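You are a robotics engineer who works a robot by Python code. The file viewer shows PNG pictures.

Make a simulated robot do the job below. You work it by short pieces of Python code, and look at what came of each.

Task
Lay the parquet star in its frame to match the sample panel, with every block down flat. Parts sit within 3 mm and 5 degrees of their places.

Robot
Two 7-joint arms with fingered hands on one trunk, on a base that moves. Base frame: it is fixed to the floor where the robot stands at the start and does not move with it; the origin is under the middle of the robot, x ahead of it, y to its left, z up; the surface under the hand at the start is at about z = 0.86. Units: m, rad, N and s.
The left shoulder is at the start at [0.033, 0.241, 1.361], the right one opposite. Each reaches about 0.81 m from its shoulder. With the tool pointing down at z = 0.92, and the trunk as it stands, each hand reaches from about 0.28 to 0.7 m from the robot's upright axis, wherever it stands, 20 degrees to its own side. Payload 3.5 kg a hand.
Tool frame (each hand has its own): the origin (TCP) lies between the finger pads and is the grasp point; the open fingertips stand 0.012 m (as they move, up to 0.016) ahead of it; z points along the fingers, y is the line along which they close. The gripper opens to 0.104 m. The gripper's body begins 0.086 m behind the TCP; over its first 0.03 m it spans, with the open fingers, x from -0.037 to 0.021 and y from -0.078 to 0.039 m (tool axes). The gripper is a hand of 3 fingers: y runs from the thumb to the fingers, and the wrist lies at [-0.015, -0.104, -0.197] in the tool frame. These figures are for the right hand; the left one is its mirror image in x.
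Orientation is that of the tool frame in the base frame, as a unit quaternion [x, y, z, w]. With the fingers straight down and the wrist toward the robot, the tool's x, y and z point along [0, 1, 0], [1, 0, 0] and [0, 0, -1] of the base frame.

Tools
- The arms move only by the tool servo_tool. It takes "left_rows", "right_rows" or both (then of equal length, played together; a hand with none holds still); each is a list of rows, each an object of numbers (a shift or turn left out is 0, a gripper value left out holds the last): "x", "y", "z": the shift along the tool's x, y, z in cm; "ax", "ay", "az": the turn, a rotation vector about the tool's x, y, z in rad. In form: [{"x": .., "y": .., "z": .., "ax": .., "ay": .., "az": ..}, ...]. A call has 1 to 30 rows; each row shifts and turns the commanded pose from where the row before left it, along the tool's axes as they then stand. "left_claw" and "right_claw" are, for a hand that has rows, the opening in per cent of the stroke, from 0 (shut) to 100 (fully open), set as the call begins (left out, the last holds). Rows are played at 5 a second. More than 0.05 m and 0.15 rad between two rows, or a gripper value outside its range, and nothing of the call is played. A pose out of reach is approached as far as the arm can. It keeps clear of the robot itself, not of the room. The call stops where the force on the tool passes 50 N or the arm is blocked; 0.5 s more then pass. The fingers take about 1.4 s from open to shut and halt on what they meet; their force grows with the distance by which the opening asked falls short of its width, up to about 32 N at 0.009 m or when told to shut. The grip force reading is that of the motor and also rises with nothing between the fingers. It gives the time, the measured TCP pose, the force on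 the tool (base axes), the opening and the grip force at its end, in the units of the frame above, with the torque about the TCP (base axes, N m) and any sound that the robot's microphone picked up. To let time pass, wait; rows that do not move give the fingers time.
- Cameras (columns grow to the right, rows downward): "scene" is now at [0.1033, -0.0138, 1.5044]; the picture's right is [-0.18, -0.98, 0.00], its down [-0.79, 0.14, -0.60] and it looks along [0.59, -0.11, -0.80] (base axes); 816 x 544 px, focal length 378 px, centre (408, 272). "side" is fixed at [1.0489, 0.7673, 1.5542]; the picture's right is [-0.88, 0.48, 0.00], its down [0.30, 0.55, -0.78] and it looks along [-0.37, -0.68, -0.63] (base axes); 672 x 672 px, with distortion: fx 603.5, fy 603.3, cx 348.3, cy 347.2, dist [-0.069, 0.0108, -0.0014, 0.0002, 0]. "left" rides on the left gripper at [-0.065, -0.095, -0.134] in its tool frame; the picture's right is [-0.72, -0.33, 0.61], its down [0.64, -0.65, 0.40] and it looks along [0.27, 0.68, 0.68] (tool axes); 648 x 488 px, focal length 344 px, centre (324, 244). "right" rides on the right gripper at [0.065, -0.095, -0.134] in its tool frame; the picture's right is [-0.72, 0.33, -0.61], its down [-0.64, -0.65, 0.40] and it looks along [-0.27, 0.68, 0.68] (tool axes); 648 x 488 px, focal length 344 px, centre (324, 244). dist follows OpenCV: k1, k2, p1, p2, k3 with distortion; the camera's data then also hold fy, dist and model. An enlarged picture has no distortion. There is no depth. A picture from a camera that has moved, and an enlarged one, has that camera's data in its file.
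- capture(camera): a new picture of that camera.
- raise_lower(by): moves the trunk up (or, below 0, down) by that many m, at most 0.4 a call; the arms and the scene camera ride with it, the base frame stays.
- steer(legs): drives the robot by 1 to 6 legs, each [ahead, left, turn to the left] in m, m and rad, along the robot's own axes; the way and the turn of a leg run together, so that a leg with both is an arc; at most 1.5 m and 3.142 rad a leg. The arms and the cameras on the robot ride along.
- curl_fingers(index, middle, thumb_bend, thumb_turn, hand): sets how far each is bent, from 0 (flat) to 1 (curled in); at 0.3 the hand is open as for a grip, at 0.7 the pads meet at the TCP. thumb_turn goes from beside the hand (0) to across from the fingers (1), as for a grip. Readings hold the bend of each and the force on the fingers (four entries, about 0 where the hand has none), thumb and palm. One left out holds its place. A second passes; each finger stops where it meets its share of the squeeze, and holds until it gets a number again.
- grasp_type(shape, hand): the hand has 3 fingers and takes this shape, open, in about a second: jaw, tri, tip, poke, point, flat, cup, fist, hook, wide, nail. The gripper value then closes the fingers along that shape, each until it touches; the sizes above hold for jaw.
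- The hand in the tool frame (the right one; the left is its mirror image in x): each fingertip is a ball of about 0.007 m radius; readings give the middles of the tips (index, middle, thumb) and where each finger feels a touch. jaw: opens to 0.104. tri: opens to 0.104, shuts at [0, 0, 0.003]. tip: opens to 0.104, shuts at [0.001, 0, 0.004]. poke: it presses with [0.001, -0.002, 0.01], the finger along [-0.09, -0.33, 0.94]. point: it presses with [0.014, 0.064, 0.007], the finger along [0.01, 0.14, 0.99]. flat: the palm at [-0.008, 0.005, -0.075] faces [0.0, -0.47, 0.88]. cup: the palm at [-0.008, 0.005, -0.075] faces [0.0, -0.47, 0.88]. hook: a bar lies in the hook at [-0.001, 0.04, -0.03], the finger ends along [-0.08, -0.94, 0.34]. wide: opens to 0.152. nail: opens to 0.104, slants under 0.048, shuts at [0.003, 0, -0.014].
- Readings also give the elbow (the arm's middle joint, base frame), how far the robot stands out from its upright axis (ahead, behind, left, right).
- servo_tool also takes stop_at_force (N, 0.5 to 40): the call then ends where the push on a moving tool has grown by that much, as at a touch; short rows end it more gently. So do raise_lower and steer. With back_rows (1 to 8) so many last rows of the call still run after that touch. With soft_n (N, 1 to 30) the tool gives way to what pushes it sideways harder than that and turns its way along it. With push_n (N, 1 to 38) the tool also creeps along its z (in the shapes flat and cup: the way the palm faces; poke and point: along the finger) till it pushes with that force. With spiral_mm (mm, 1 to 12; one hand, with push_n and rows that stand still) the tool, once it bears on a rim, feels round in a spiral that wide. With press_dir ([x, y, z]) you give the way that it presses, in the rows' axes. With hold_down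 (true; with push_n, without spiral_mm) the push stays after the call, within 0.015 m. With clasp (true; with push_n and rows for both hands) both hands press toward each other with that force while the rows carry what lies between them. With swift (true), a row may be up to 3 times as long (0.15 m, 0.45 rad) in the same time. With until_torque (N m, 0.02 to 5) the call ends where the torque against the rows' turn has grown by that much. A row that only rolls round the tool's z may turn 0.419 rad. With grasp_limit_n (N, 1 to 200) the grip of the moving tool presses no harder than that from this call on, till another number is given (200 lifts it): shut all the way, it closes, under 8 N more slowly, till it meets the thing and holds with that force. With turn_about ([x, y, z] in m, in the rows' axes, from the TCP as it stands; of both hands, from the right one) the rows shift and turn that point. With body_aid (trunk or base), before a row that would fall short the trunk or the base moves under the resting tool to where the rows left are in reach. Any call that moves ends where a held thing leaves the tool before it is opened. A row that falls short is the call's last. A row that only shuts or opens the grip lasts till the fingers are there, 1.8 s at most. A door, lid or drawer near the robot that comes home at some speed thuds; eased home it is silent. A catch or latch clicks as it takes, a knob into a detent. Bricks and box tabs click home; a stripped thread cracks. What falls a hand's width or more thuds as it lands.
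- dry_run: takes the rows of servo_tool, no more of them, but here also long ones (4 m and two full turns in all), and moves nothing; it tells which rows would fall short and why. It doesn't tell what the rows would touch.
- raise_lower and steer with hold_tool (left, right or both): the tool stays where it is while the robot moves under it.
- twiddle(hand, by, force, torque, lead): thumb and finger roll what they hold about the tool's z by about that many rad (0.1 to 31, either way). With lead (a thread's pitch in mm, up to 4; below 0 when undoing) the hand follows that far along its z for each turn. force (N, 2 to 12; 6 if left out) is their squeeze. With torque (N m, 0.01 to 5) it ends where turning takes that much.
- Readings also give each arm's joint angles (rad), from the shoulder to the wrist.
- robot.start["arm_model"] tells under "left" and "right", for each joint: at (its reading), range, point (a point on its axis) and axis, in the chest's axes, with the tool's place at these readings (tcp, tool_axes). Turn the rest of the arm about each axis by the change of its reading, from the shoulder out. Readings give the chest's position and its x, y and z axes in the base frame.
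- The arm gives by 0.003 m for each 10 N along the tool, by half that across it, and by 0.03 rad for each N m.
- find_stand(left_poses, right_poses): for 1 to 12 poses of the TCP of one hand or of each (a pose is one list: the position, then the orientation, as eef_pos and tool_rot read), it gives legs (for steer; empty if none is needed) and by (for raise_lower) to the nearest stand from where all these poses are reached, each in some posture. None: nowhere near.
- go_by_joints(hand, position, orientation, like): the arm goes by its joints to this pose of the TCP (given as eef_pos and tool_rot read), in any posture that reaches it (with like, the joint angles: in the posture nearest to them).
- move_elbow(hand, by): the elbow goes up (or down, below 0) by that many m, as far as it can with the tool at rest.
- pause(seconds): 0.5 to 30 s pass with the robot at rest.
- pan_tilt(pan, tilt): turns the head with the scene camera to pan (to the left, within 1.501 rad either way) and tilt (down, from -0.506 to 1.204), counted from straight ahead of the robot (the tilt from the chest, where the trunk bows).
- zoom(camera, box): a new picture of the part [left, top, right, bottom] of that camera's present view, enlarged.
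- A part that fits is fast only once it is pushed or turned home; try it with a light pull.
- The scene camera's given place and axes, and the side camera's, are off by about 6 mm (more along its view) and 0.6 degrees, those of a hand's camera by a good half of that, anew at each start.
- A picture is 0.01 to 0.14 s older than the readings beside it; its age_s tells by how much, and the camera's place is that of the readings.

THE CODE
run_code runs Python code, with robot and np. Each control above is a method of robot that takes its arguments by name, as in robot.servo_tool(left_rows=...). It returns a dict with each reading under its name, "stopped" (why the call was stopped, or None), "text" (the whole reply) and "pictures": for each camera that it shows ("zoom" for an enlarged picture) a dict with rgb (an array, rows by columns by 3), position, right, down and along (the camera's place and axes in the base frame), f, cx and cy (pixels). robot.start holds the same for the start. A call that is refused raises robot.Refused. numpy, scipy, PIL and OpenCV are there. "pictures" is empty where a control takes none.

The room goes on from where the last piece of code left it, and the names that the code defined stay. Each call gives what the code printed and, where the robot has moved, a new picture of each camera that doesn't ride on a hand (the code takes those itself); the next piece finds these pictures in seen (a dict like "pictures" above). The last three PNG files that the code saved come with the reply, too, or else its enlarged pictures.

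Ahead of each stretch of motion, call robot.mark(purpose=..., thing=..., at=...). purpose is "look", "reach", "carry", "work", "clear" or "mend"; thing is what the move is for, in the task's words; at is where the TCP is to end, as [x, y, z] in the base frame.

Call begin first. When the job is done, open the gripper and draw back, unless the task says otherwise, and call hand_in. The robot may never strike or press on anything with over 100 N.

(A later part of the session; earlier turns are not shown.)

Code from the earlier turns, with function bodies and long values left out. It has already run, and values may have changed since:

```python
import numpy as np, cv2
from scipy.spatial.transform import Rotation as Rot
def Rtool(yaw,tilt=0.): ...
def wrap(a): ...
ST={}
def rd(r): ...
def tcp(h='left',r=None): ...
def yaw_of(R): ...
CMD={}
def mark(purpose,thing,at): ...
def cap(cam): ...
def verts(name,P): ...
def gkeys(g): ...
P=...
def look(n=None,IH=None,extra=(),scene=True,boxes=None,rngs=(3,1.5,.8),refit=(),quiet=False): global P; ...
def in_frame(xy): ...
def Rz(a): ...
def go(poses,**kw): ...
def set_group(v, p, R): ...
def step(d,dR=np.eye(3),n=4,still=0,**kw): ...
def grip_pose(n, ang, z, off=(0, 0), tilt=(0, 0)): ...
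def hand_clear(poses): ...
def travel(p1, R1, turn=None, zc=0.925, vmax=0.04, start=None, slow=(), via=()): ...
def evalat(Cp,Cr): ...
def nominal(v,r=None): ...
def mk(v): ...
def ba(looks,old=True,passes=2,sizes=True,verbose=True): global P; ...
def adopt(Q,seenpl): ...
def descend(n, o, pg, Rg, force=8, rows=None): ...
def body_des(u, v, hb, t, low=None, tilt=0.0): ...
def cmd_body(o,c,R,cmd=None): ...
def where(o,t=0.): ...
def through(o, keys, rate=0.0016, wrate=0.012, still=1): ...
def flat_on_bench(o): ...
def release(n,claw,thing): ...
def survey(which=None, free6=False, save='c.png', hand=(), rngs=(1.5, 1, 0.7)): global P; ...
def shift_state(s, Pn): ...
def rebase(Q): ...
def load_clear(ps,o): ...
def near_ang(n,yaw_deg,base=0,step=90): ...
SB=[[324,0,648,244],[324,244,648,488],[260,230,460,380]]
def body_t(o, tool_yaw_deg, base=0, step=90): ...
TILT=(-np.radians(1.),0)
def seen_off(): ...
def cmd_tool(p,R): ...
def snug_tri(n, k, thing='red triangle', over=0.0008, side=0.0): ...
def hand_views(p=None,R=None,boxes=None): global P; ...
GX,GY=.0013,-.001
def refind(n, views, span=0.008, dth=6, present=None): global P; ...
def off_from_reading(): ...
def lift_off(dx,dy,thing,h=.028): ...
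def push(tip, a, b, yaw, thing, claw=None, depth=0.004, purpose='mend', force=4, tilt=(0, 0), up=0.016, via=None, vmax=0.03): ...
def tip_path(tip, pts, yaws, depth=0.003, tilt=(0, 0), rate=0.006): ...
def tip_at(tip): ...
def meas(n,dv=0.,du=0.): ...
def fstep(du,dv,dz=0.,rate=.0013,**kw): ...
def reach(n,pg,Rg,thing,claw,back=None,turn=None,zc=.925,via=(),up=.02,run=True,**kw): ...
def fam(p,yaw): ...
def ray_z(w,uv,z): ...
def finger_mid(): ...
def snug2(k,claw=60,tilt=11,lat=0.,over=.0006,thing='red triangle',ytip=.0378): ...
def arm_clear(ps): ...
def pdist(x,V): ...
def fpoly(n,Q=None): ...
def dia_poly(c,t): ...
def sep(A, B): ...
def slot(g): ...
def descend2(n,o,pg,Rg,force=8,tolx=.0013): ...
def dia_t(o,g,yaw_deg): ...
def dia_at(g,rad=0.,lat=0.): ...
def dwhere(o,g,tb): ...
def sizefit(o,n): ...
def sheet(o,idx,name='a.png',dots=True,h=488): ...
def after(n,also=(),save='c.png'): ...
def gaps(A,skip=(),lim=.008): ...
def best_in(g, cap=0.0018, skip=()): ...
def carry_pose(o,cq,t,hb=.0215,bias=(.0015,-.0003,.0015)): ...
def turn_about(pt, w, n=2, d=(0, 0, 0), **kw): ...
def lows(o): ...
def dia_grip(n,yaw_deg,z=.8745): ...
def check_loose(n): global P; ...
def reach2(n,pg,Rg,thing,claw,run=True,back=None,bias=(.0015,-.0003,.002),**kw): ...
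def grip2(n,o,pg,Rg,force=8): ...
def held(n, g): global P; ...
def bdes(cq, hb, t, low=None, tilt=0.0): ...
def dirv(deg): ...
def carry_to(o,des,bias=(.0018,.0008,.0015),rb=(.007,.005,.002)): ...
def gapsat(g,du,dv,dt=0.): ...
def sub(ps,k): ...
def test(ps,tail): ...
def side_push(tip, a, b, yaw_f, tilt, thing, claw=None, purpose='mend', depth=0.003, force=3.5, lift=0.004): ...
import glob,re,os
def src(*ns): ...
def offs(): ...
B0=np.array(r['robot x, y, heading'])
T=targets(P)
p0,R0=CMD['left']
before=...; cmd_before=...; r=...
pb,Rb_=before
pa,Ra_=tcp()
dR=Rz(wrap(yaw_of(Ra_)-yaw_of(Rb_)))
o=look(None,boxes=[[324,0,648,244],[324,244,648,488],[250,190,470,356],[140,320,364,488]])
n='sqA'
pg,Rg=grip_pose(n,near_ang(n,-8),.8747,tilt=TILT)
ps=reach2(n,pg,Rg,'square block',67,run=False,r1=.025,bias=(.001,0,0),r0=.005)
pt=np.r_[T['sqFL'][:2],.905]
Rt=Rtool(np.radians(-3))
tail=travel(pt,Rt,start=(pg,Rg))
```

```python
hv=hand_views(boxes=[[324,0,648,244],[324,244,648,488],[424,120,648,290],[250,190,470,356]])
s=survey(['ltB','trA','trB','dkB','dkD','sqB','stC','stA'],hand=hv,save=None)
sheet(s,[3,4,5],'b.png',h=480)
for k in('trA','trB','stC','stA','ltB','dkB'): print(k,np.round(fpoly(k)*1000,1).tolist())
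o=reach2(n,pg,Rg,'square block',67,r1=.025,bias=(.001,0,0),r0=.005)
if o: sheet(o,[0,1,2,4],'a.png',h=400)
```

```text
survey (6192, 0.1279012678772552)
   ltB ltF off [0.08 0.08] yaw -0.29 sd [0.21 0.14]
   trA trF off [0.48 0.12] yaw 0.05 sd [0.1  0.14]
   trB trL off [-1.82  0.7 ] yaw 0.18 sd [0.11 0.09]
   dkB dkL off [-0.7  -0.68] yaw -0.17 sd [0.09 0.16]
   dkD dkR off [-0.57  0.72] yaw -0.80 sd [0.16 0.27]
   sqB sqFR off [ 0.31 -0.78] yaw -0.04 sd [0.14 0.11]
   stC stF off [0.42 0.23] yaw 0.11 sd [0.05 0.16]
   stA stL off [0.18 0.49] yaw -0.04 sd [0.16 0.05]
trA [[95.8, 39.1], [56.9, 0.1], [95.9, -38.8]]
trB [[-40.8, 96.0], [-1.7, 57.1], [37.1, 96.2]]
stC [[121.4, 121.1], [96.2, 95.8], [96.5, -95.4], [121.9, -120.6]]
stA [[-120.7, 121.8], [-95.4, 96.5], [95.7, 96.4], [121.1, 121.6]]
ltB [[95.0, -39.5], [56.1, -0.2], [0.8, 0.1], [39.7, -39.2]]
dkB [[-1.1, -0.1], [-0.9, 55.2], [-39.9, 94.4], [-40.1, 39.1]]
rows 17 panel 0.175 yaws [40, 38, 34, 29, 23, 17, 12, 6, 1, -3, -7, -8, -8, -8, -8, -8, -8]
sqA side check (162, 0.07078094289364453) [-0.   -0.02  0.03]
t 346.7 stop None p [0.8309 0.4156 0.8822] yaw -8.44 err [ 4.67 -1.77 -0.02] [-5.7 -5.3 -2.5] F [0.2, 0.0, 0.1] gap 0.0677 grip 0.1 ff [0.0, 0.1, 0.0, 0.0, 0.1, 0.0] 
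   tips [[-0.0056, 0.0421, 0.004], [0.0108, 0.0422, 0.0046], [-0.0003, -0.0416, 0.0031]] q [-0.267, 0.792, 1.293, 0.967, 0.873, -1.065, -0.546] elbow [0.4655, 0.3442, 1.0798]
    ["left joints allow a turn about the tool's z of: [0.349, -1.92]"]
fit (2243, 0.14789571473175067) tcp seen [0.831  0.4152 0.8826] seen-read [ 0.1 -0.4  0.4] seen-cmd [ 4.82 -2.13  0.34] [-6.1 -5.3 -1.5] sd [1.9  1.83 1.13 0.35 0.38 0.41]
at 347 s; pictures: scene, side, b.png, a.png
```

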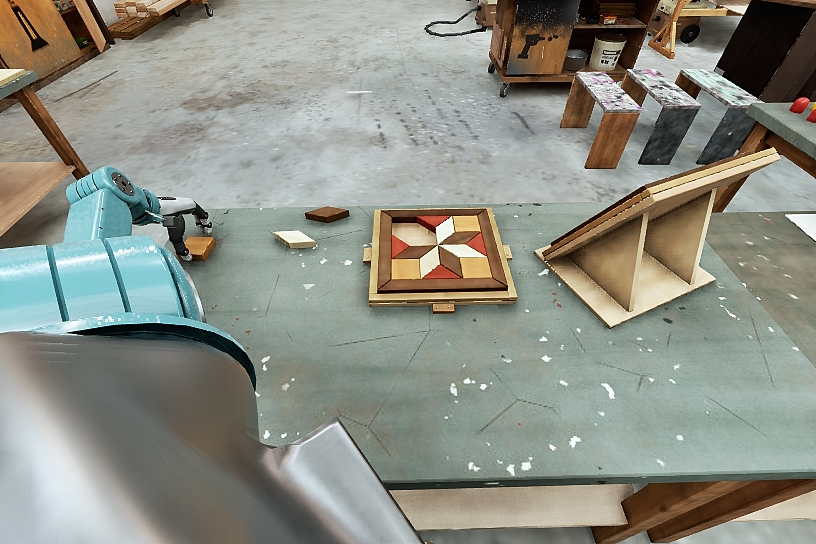

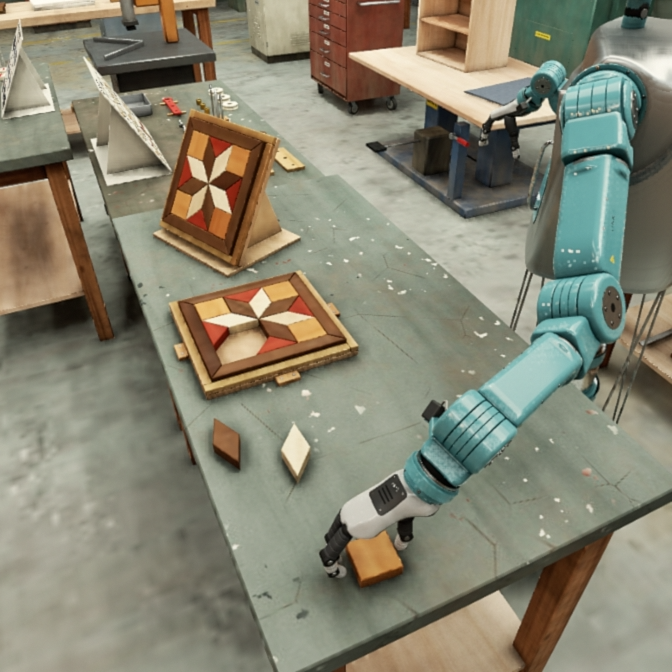

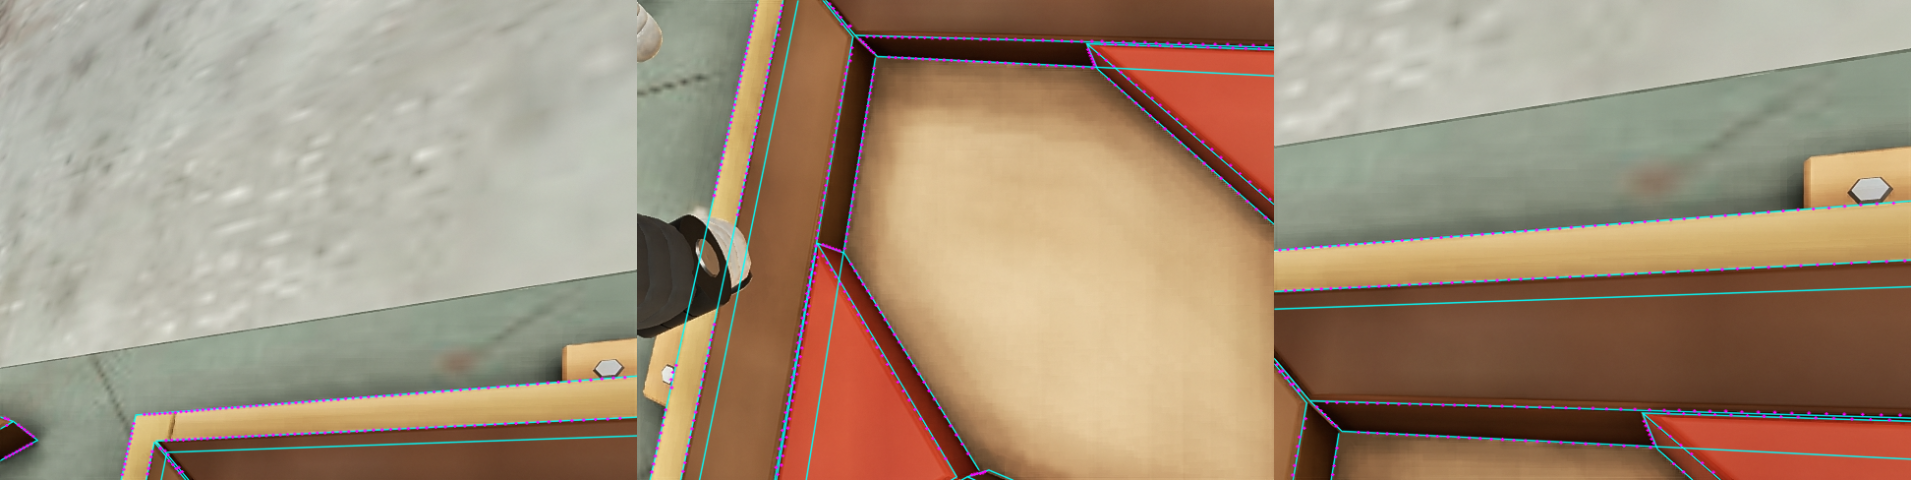

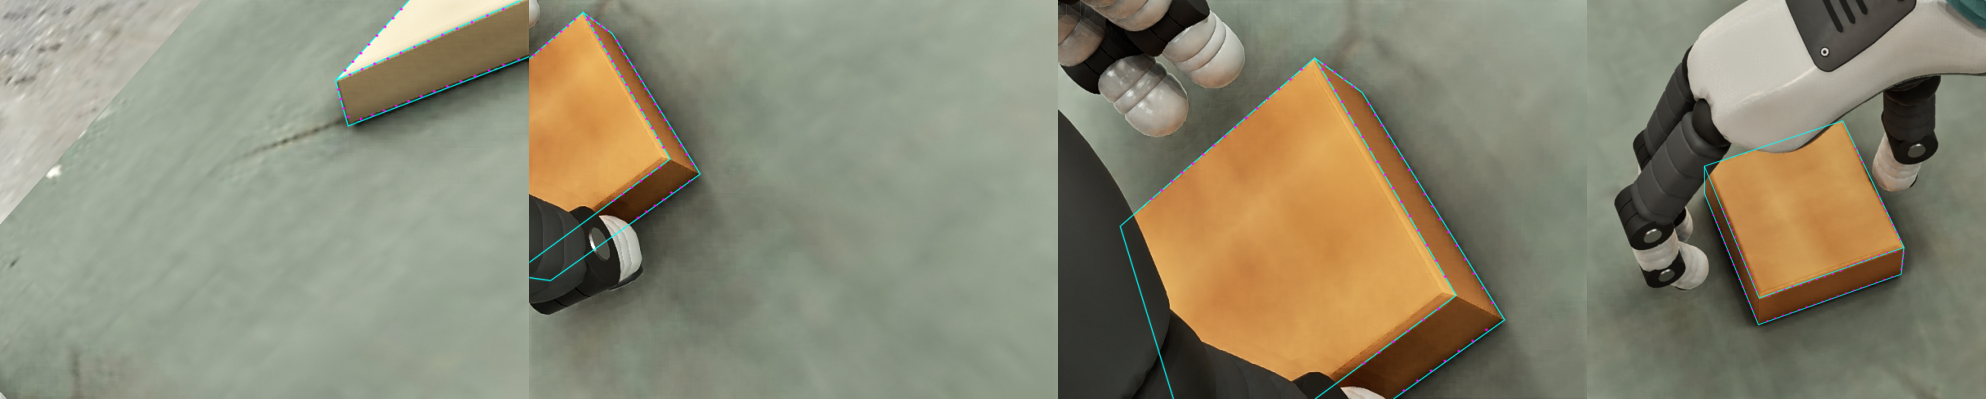

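```python
pg,Rg=grip_pose(n,near_ang(n,-8),.8747,tilt=TILT)
r=grip2(n,o,pg,Rg)
if r is not None:
    o=held(n,'sqFL')
    P_keep=dict(P)
    s=survey(save='c.png')
```

```text
last step [-3.9  1.9 -4.3] [2.1 2.3 6.2]
at grip pose, off in tool axes [ 0.8  0.7 -0.6] by reading [-0.3  0.2 -1.5]
t 349.1 stop None p [0.8273 0.4168 0.8797] yaw -8.44 err [ 4.93 -2.44  1.83] [-7.8 -7.6 -8.7] F [0.3, -0.9, -0.7] gap 0.0509 grip 8.1 ff [4.2, 3.1, 0.0, 0.0, 7.1, 0.0] 
   tips [[-0.0069, 0.0332, 0.0039], [0.0112, 0.0329, 0.0038], [-0.0004, -0.0335, 0.0032]] q [-0.272, 0.785, 1.299, 0.967, 0.876, -1.059, -0.557] elbow [0.4652, 0.341, 1.079]
    ["left joints allow a turn about the tool's z of: [0.349, -1.92]", 'left_touch: [[-0.0059, 0.0272, 0.0038], [0.0109, 0.0265, 0.0036], [0.0005, -0.0279, 0.0034]]']
held (368, 0.16281099405941232) in hand [ 0.5 -0.3 10. ] [ 1.789e+02 -1.000e-01  1.791e+02] seen-read [ 0.5  0.8 -0.8]
survey (6857, 0.13545273662228308)
   stC stF off [0.41 0.04] yaw 0.08 sd [0.06 0.22]
   stA stL off [0.4  0.39] yaw 0.16 sd [0.17 0.05]
   stD stR off [-0.06 -0.61] yaw 0.06 sd [0.2  0.05]
   stB stN off [-0.46  0.62] yaw 0.05 sd [0.05 0.16]
   sqC sqNL off [-0.75  0.76] yaw -0.01 sd [0.09 0.09]
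   trB trL off [-1.77  0.59] yaw 0.22 sd [0.13 0.08]
   trA trF off [ 0.23 -0.04] yaw 0.15 sd [0.11 0.15]
   sqD sqNR off [-0.58 -0.87] yaw 0.15 sd [0.09 0.09]
   sqB sqFR off [ 0.28 -0.77] yaw 0.05 sd [0.1  0.11]
   trC trR off [-1.   -0.61] yaw 0.03 sd [0.14 0.08]
   trD trN off [-0.5   0.72] yaw 0.09 sd [0.08 0.13]
   ltD ltR off [-0.2  -0.67] yaw -0.13 sd [0.07 0.12]
   dkD dkR off [-0.68  0.66] yaw -0.76 sd [0.07 0.17]
   dkC dkN off [ 0.27 -0.36] yaw -0.55 sd [0.18 0.12]
   ltC ltN off [-1.01  0.23] yaw -0.02 sd [0.16 0.1 ]
   dkB dkL off [-0.78 -0.45] yaw -0.18 sd [0.07 0.14]
   ltB ltF off [-0.05  0.16] yaw -0.29 sd [0.13 0.09]
at 349 s; pictures: scene, side, a.png, c.png
```

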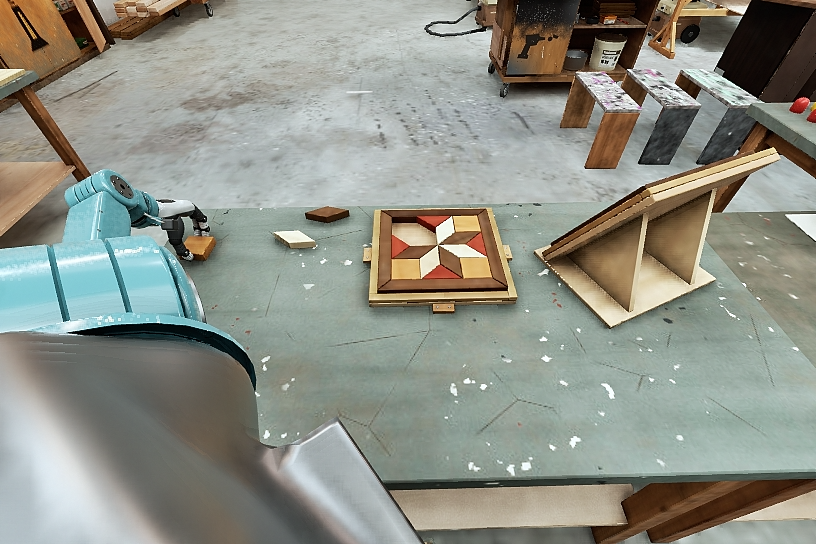

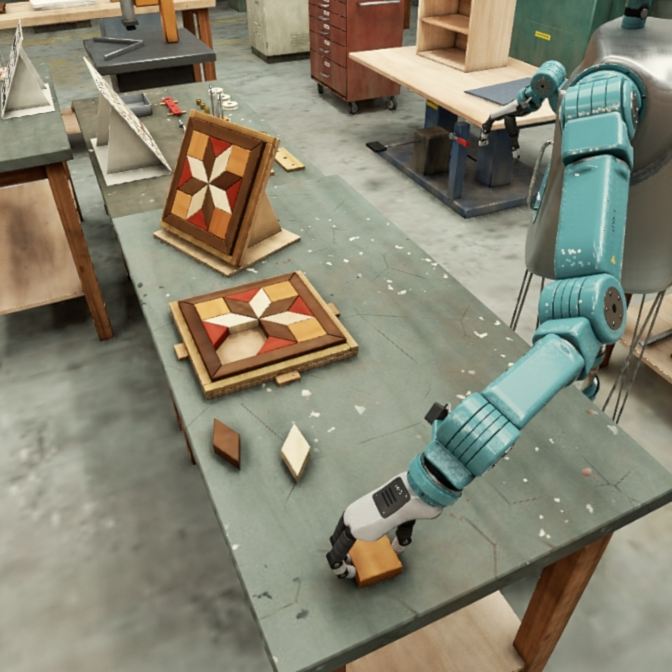

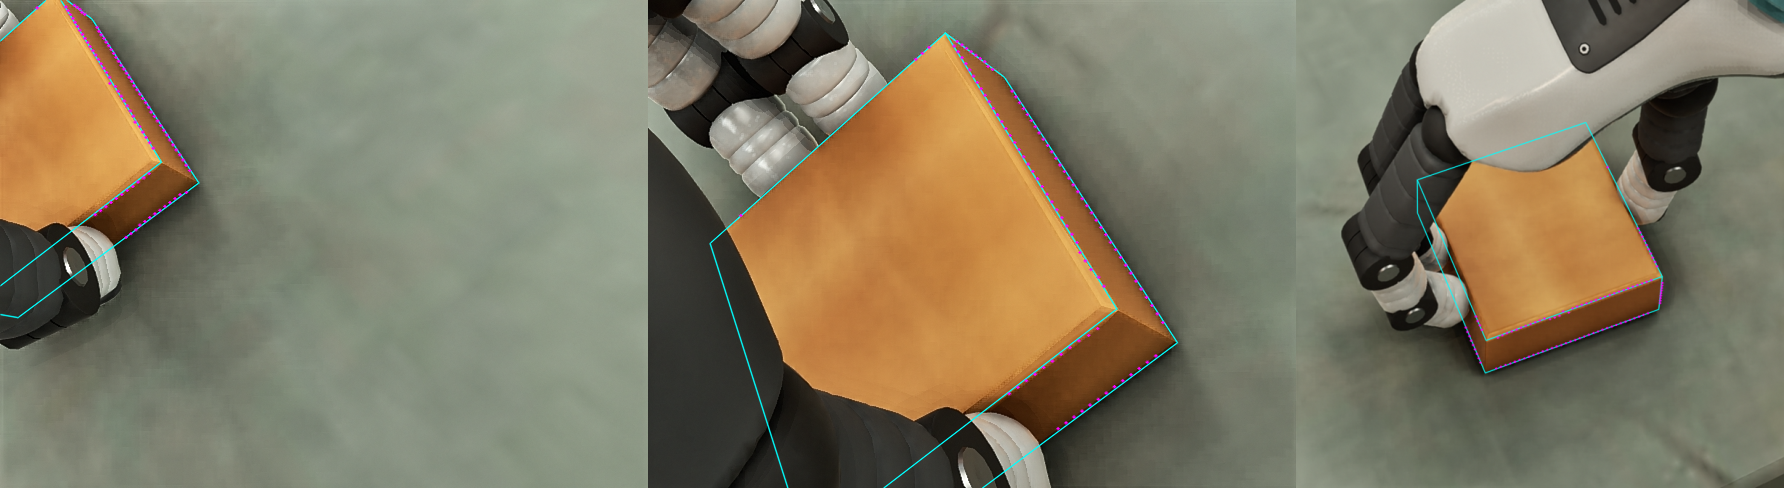

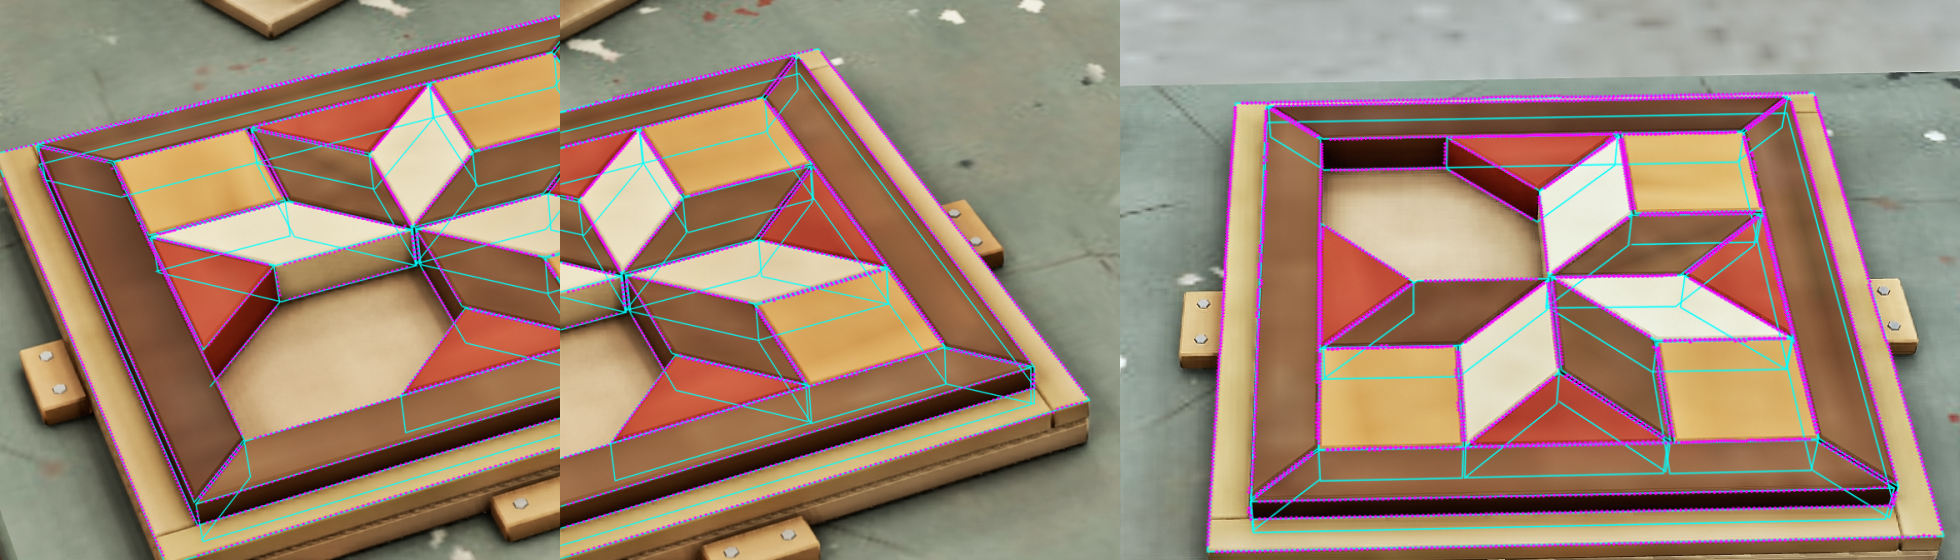

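```python
def probe(rows):
    t=robot.dry_run(left_rows=rows)['text']; m=re.search(r'base frame\): (\[\[.*?\]\])',t)
    return np.array(eval(m.group(1))) if m else t
print(probe([dict(x=0)]),probe([dict(x=100.)]))
p,R=tcp(); tips=np.array(ST['r']['left_fingertips']); print('by reading',np.round(p+tips@R.T,4)); print('by CMD',np.round(CMD['left'][0]+tips@CMD['left'][1].T,4))
```

```text
[[0.859 0.407 0.875]
 [0.862 0.424 0.875]
 [0.794 0.423 0.875]] [[1.003 1.397 0.874]
 [1.006 1.413 0.874]
 [0.938 1.412 0.874]]
by reading [[0.8592 0.4051 0.8765]
 [0.8616 0.423  0.8765]
 [0.7942 0.4213 0.8758]]
by CMD [[0.8543 0.4078 0.8743]
 [0.8565 0.4258 0.8745]
 [0.7892 0.4235 0.8743]]
at 349 s; pictures: scene, side
```

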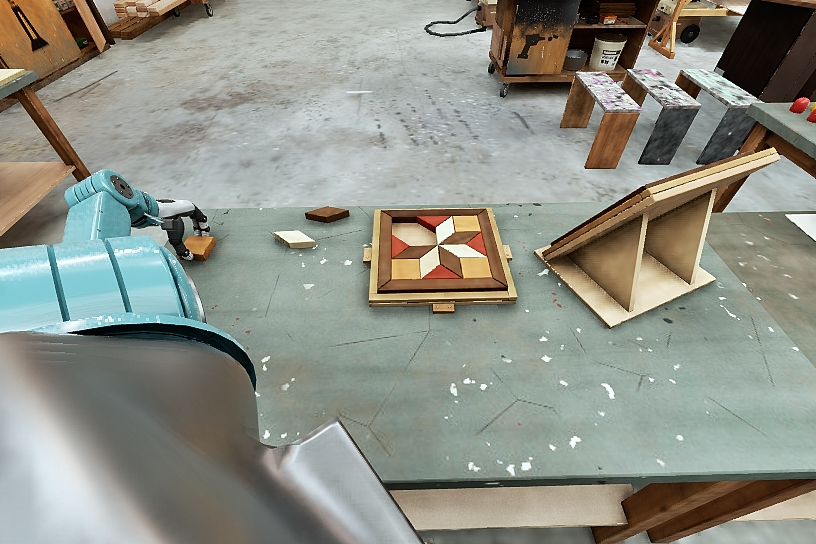

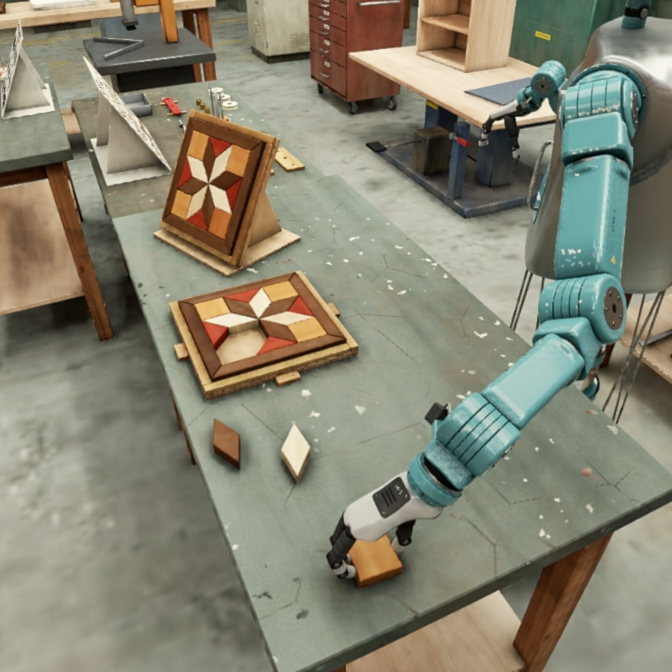

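```python
def resync():
    rng=np.random.default_rng(1); D=np.vstack([np.eye(3)*200,-np.eye(3)*200,rng.normal(size=(14,3))*60]); X=[]
    for d in D: X.append(probe([dict(x=float(d[0]),y=float(d[1]),z=float(d[2]))]).mean(0))
    X=np.array(X); D=D/100; A=(X-X.mean(0)).T@(D-D.mean(0)); U,_,Vt=np.linalg.svd(A); R=U@Vt
    m=(X-D@R.T).mean(0); res=X-D@R.T-m
    # the tips' mean offset from the TCP: turn the tool by half a turn about two axes
    tip=np.array(ST['r']['left_fingertips']).mean(0)
    p=m-R@tip; print('resync: was off by',np.round((p-CMD['left'][0])*1000,2),np.round(Rot.from_matrix(R@CMD['left'][1].T).as_rotvec()*1000,2),'res',np.round(res.std(0)*1000,2))
    pr,Rr=tcp(); print('read-cmd',np.round((pr-p)*1000,2),np.round(Rot.from_matrix(Rr@R.T).as_rotvec()*1000,2))
    return p,R
pc,Rc=resync()
```

```text
Traceback (most recent call last):
  File "code186", line 11, in <module>
    pc,Rc=resync()
          ~~~~~~^^
  File "code186", line 3, in resync
    for d in D: X.append(probe([dict(x=float(d[0]),y=float(d[1]),z=float(d[2]))]).mean(0))
                         ~~~~~^^^^^^^^^^^^^^^^^^^^^^^^^^^^^^^^^^^^^^^^^^^^^^^^^^^
  File "code185", line 2, in probe
    t=robot.dry_run(left_rows=rows)['text']; m=re.search(r'base frame\): (\[\[.*?\]\])',t)
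      ~~~~~~~~~~~~~^^^^^^^^^^^^^^^^
Refused: 200.0 is not a number from -150 to 150
at 349 s; pictures: none, as the robot has not moved
```

```python
def resync():
    rng=np.random.default_rng(1); D=np.vstack([np.eye(3)*148.3,-np.eye(3)*149.1,np.clip(rng.normal(size=(14,3))*70,-140,140)]); X=[]
    for d in D: X.append(probe([dict(x=float(d[0]),y=float(d[1]),z=float(d[2]))]).mean(0))
    X=np.array(X); D=D/100; A=(X-X.mean(0)).T@(D-D.mean(0)); U,_,Vt=np.linalg.svd(A); R=U@Vt
    m=(X-D@R.T).mean(0); res=X-D@R.T-m
    tip=np.array(ST['r']['left_fingertips']).mean(0)
    p=m-R@tip; print('resync: was off by',np.round((p-CMD['left'][0])*1000,2),np.round(Rot.from_matrix(R@CMD['left'][1].T).as_rotvec()*1000,2),'res',np.round(res.std(0)*1000,2))
    pr,Rr=tcp(); print('read-cmd',np.round((pr-p)*1000,2),np.round(Rot.from_matrix(Rr@R.T).as_rotvec()*1000,2))
    return p,R
pc,Rc=resync()
```

```text
resync: was off by [ 5.05 -1.17  0.81] [-7.8  -7.68 -5.95] res [0.11 0.12 0.18]
read-cmd [-0.12 -1.27  1.02] [-0.01  0.11 -2.79]
at 349 s; pictures: scene, side
```

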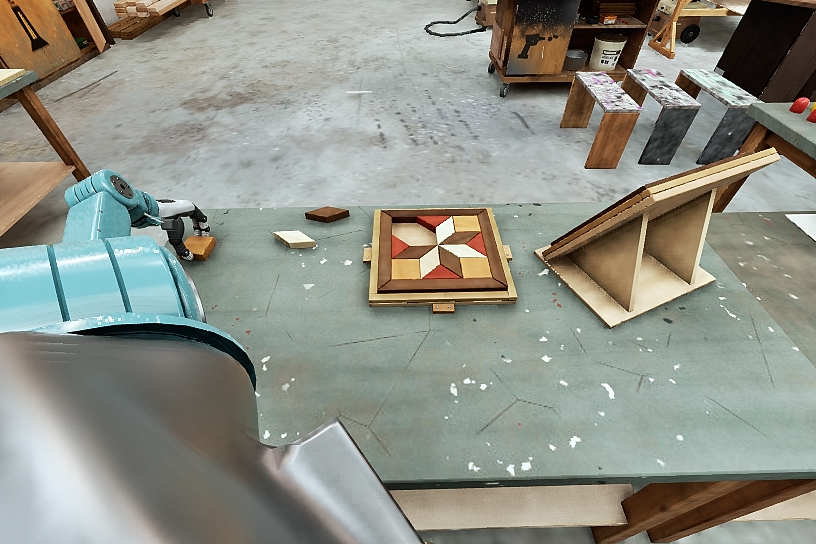

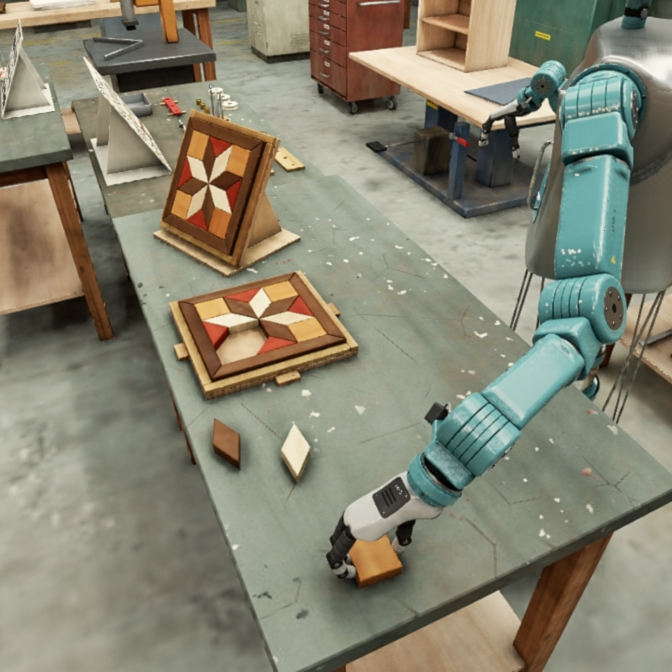

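```python
CMD['left']=(pc,Rc); o['cmd']=CMD['left']
tb=body_t(o,-3); print(np.degrees(tb))
p1,R1=carry_to(o,body_des(.0645,.0655,.022,tb),bias=(0,0,0),rb=(0,0,0))
ps=travel(p1,R1,zc=.925); print(len(ps),np.round([p for p,R in ps],3).tolist())
mark('carry','square block',p1)
r=go(ps)
if r is not None:
    o=look(n,IH=o['IH'],boxes=SB,rngs=(3,1.5,.8),tie=.0007); where(o,tb); print(lows(o),gaps(np.array([in_frame(x) for x in verts(n,P)[4:]]),skip=[n]))
    sheet(o,[1,2,3,4],'c.png',h=400)
```

```text
-90.0
17 [[0.827, 0.418, 0.891], [0.827, 0.417, 0.917], [0.829, 0.383, 0.925], [0.83, 0.344, 0.925], [0.831, 0.306, 0.925], [0.832, 0.268, 0.925], [0.833, 0.229, 0.925], [0.834, 0.191, 0.925], [0.836, 0.153, 0.925], [0.837, 0.115, 0.925], [0.838, 0.076, 0.925], [0.839, 0.038, 0.925], [0.84, -0.0, 0.925], [0.841, -0.025, 0.923], [0.841, -0.029, 0.917], [0.841, -0.031, 0.914], [0.841, -0.031, 0.913]]
t 352.9 stop None p [ 0.8419 -0.0309  0.9127] yaw -4.46 err [ 0.71  0.56 -0.16] [-3.5 -0.4 -7.1] F [-0.3, 0.5, -0.8] gap 0.0508 grip 8.0 ff [4.2, 3.1, 0.1, 0.1, 7.2, 0.1] 
   tips [[-0.0055, 0.032, 0.0034], [0.0112, 0.0329, 0.0038], [-0.0004, -0.0335, 0.0032]] q [0.497, 0.536, 0.241, 1.365, 0.049, -1.335, 0.548] elbow [0.5113, 0.1458, 1.0425]
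    ["left joints allow a turn about the tool's z of: [1.571, -1.222]", 'left_touch: [[-0.0062, 0.0276, 0.0036], [0.0113, 0.0266, 0.0034], [0.0005, -0.0279, 0.0027]]']
fit (3499, 0.14645324394442444) tcp seen [ 0.8413 -0.0317  0.9116] seen-read [-0.6 -0.8 -1.1] seen-cmd [ 0.07 -0.28 -1.31] [-4.  -0.2 -6.6] sd [1.09 1.07 0.63 0.2  0.22 0.14]
  held [ 0.8413 -0.0312  0.9015] yaw -93.76 tilt -0.28 0.07 in hand [ 0.63 -0.24 10.02] sd [0.11 0.07 0.1  3.01 3.18 4.36] {'left': (201, 0.08), 'side': (119, 0.12), 'scene': (88, 0.16)}
  in frame u,v mm [64.63 65.32] yaw -0.64 bottom corners [(92.1, 37.2, 20.7), (92.7, 92.7, 20.5), (37.2, 93.3, 20.5), (36.5, 37.8, 20.8)]
[8.8 8.8 7. ] {'trL': (1.98, 135), 'trF': (1.22, -45)}
at 353 s; pictures: scene, side, c.png
```

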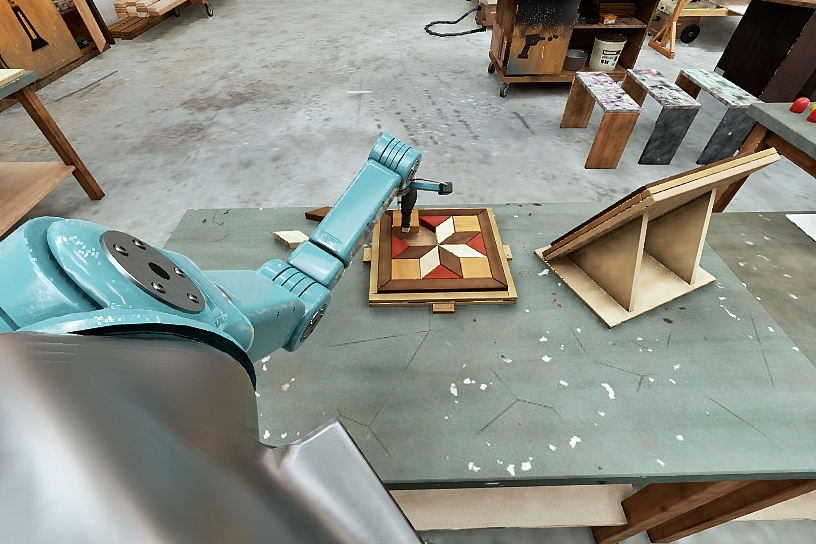

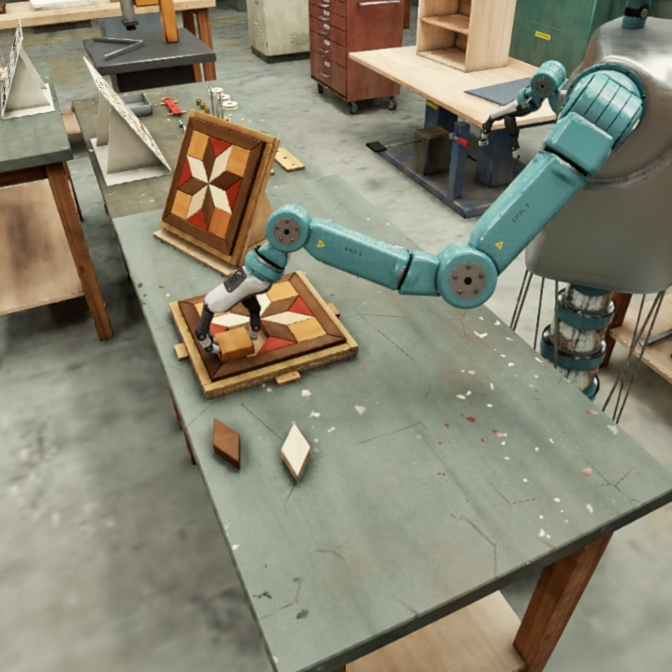

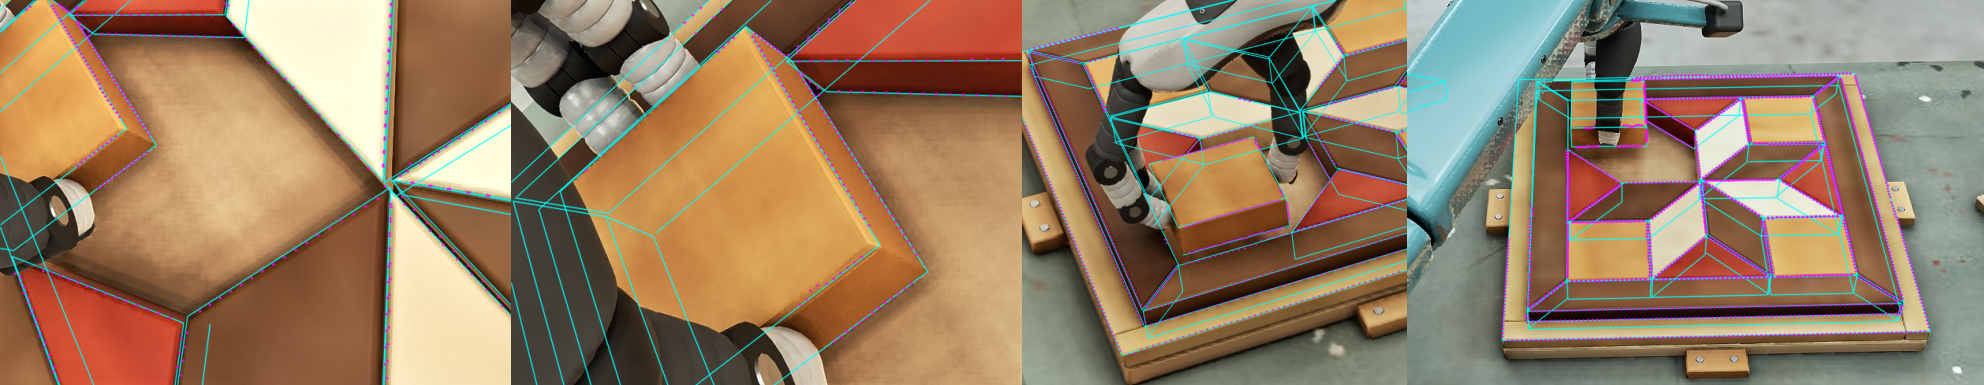

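```python
keys=[body_des(.0652,.0662,.0165,tb),body_des(.0660,.0669,.0138,tb),body_des(.0690,.0693,.0138,tb)]
mark('carry','square block',cmd_body(o,*keys[-1])[0])
r=go(through(o,keys,rate=.0016,wrate=.012),stop_at_force=3.5)
o=look(n,prev=o,boxes=SB,tie=.0003); where(o,tb); print(lows(o),gaps(np.array([in_frame(x) for x in verts(n,P)[4:]]),skip=[n]))
sheet(o,[1,2,3,4],'c.png',h=400)
```

```text
t 354.9 stop None p [ 0.8467 -0.0282  0.9055] yaw -3.41 err [ 0.93 -0.43 -0.53] [1.3 1.9 0.2] F [0.1, 0.0, 0.3] gap 0.0507 grip 8.3 ff [4.0, 3.0, 0.1, 0.0, 7.7, 0.1] 
   tips [[-0.0055, 0.032, 0.0034], [0.0112, 0.0329, 0.0038], [-0.0004, -0.0335, 0.0032]] q [0.506, 0.536, 0.236, 1.33, 0.03, -1.316, 0.56] elbow [0.5124, 0.1457, 1.0405]
    ["left joints allow a turn about the tool's z of: [1.396, -1.222]", 'left_touch: [[-0.0065, 0.0271, 0.0035], [0.0112, 0.0268, 0.0042], [0.0003, -0.0281, 0.0031]]']
fit (3373, 0.14356825254457198) tcp seen [ 0.8453 -0.029   0.9049] seen-read [-1.4 -0.8 -0.6] seen-cmd [-0.46 -1.26 -1.12] [ 0.4  1.4 -0.8] sd [1.15 1.28 0.67 0.23 0.22 0.13]
  held [ 0.8453 -0.0283  0.8948] yaw -93.06 tilt 0.01 0.12 in hand [ 0.66 -0.25 10.14] sd [0.11 0.07 0.1  2.98 3.23 4.15] {'left': (202, 0.06), 'side': (87, 0.13), 'scene': (86, 0.15)}
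  in frame u,v mm [68.5  68.36] yaw 0.06 bottom corners [(96.3, 40.6, 13.8), (96.2, 96.2, 13.8), (40.7, 96.1, 13.9), (40.7, 40.6, 13.9)]
[2.1 2.2 0.4] {'stF': (0.0, 0), 'stL': (0.35, 90), 'trL': (3.57, -180), 'trF': (1.69, -90)}
at 355 s; pictures: scene, side, c.png
```

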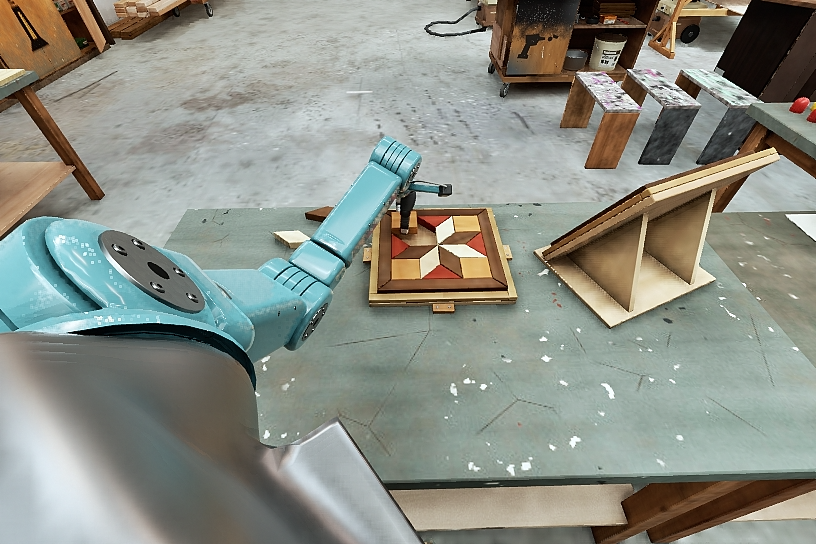

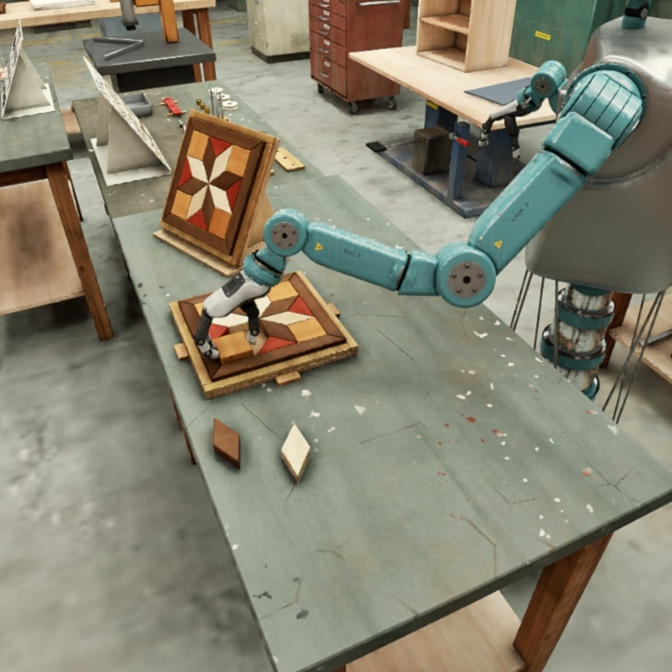

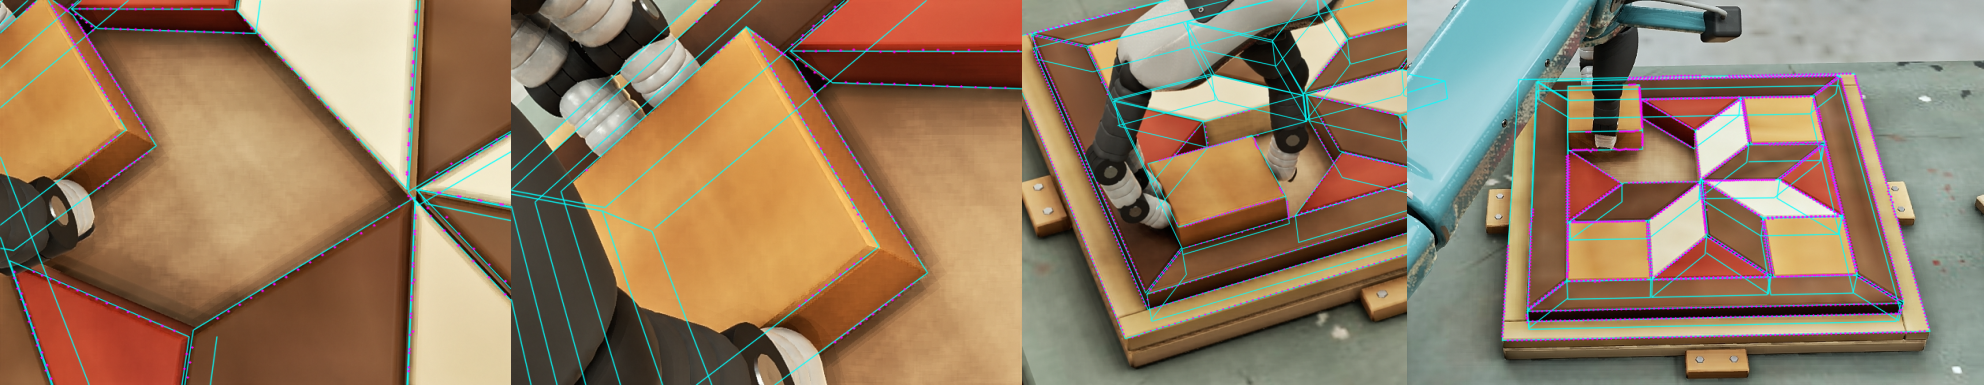

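```python
release(n,60,'square block')
s=after(n,['trA','trB'])
```

```text
released: gap 0.0623 ff [0.0, 0.0, 0.1, 0.0, 0.0, 0.1] []
refound sqA 260 [67.7  68.02] -90.16
survey (6213, 0.13439039069334027)
   sqA sqFL off [0.19 0.53] yaw -0.41 sd [0.08 0.07]
   trA trF off [0.71 0.38] yaw 0.10 sd [0.08 0.11]
   trB trL off [-1.81  0.57] yaw 0.32 sd [0.12 0.08]
gaps {'stF': (0.47, 0), 'stL': (0.35, 90), 'trL': (3.16, 180), 'trF': (1.05, -45)}
at 356 s; pictures: scene, side, c.png
```

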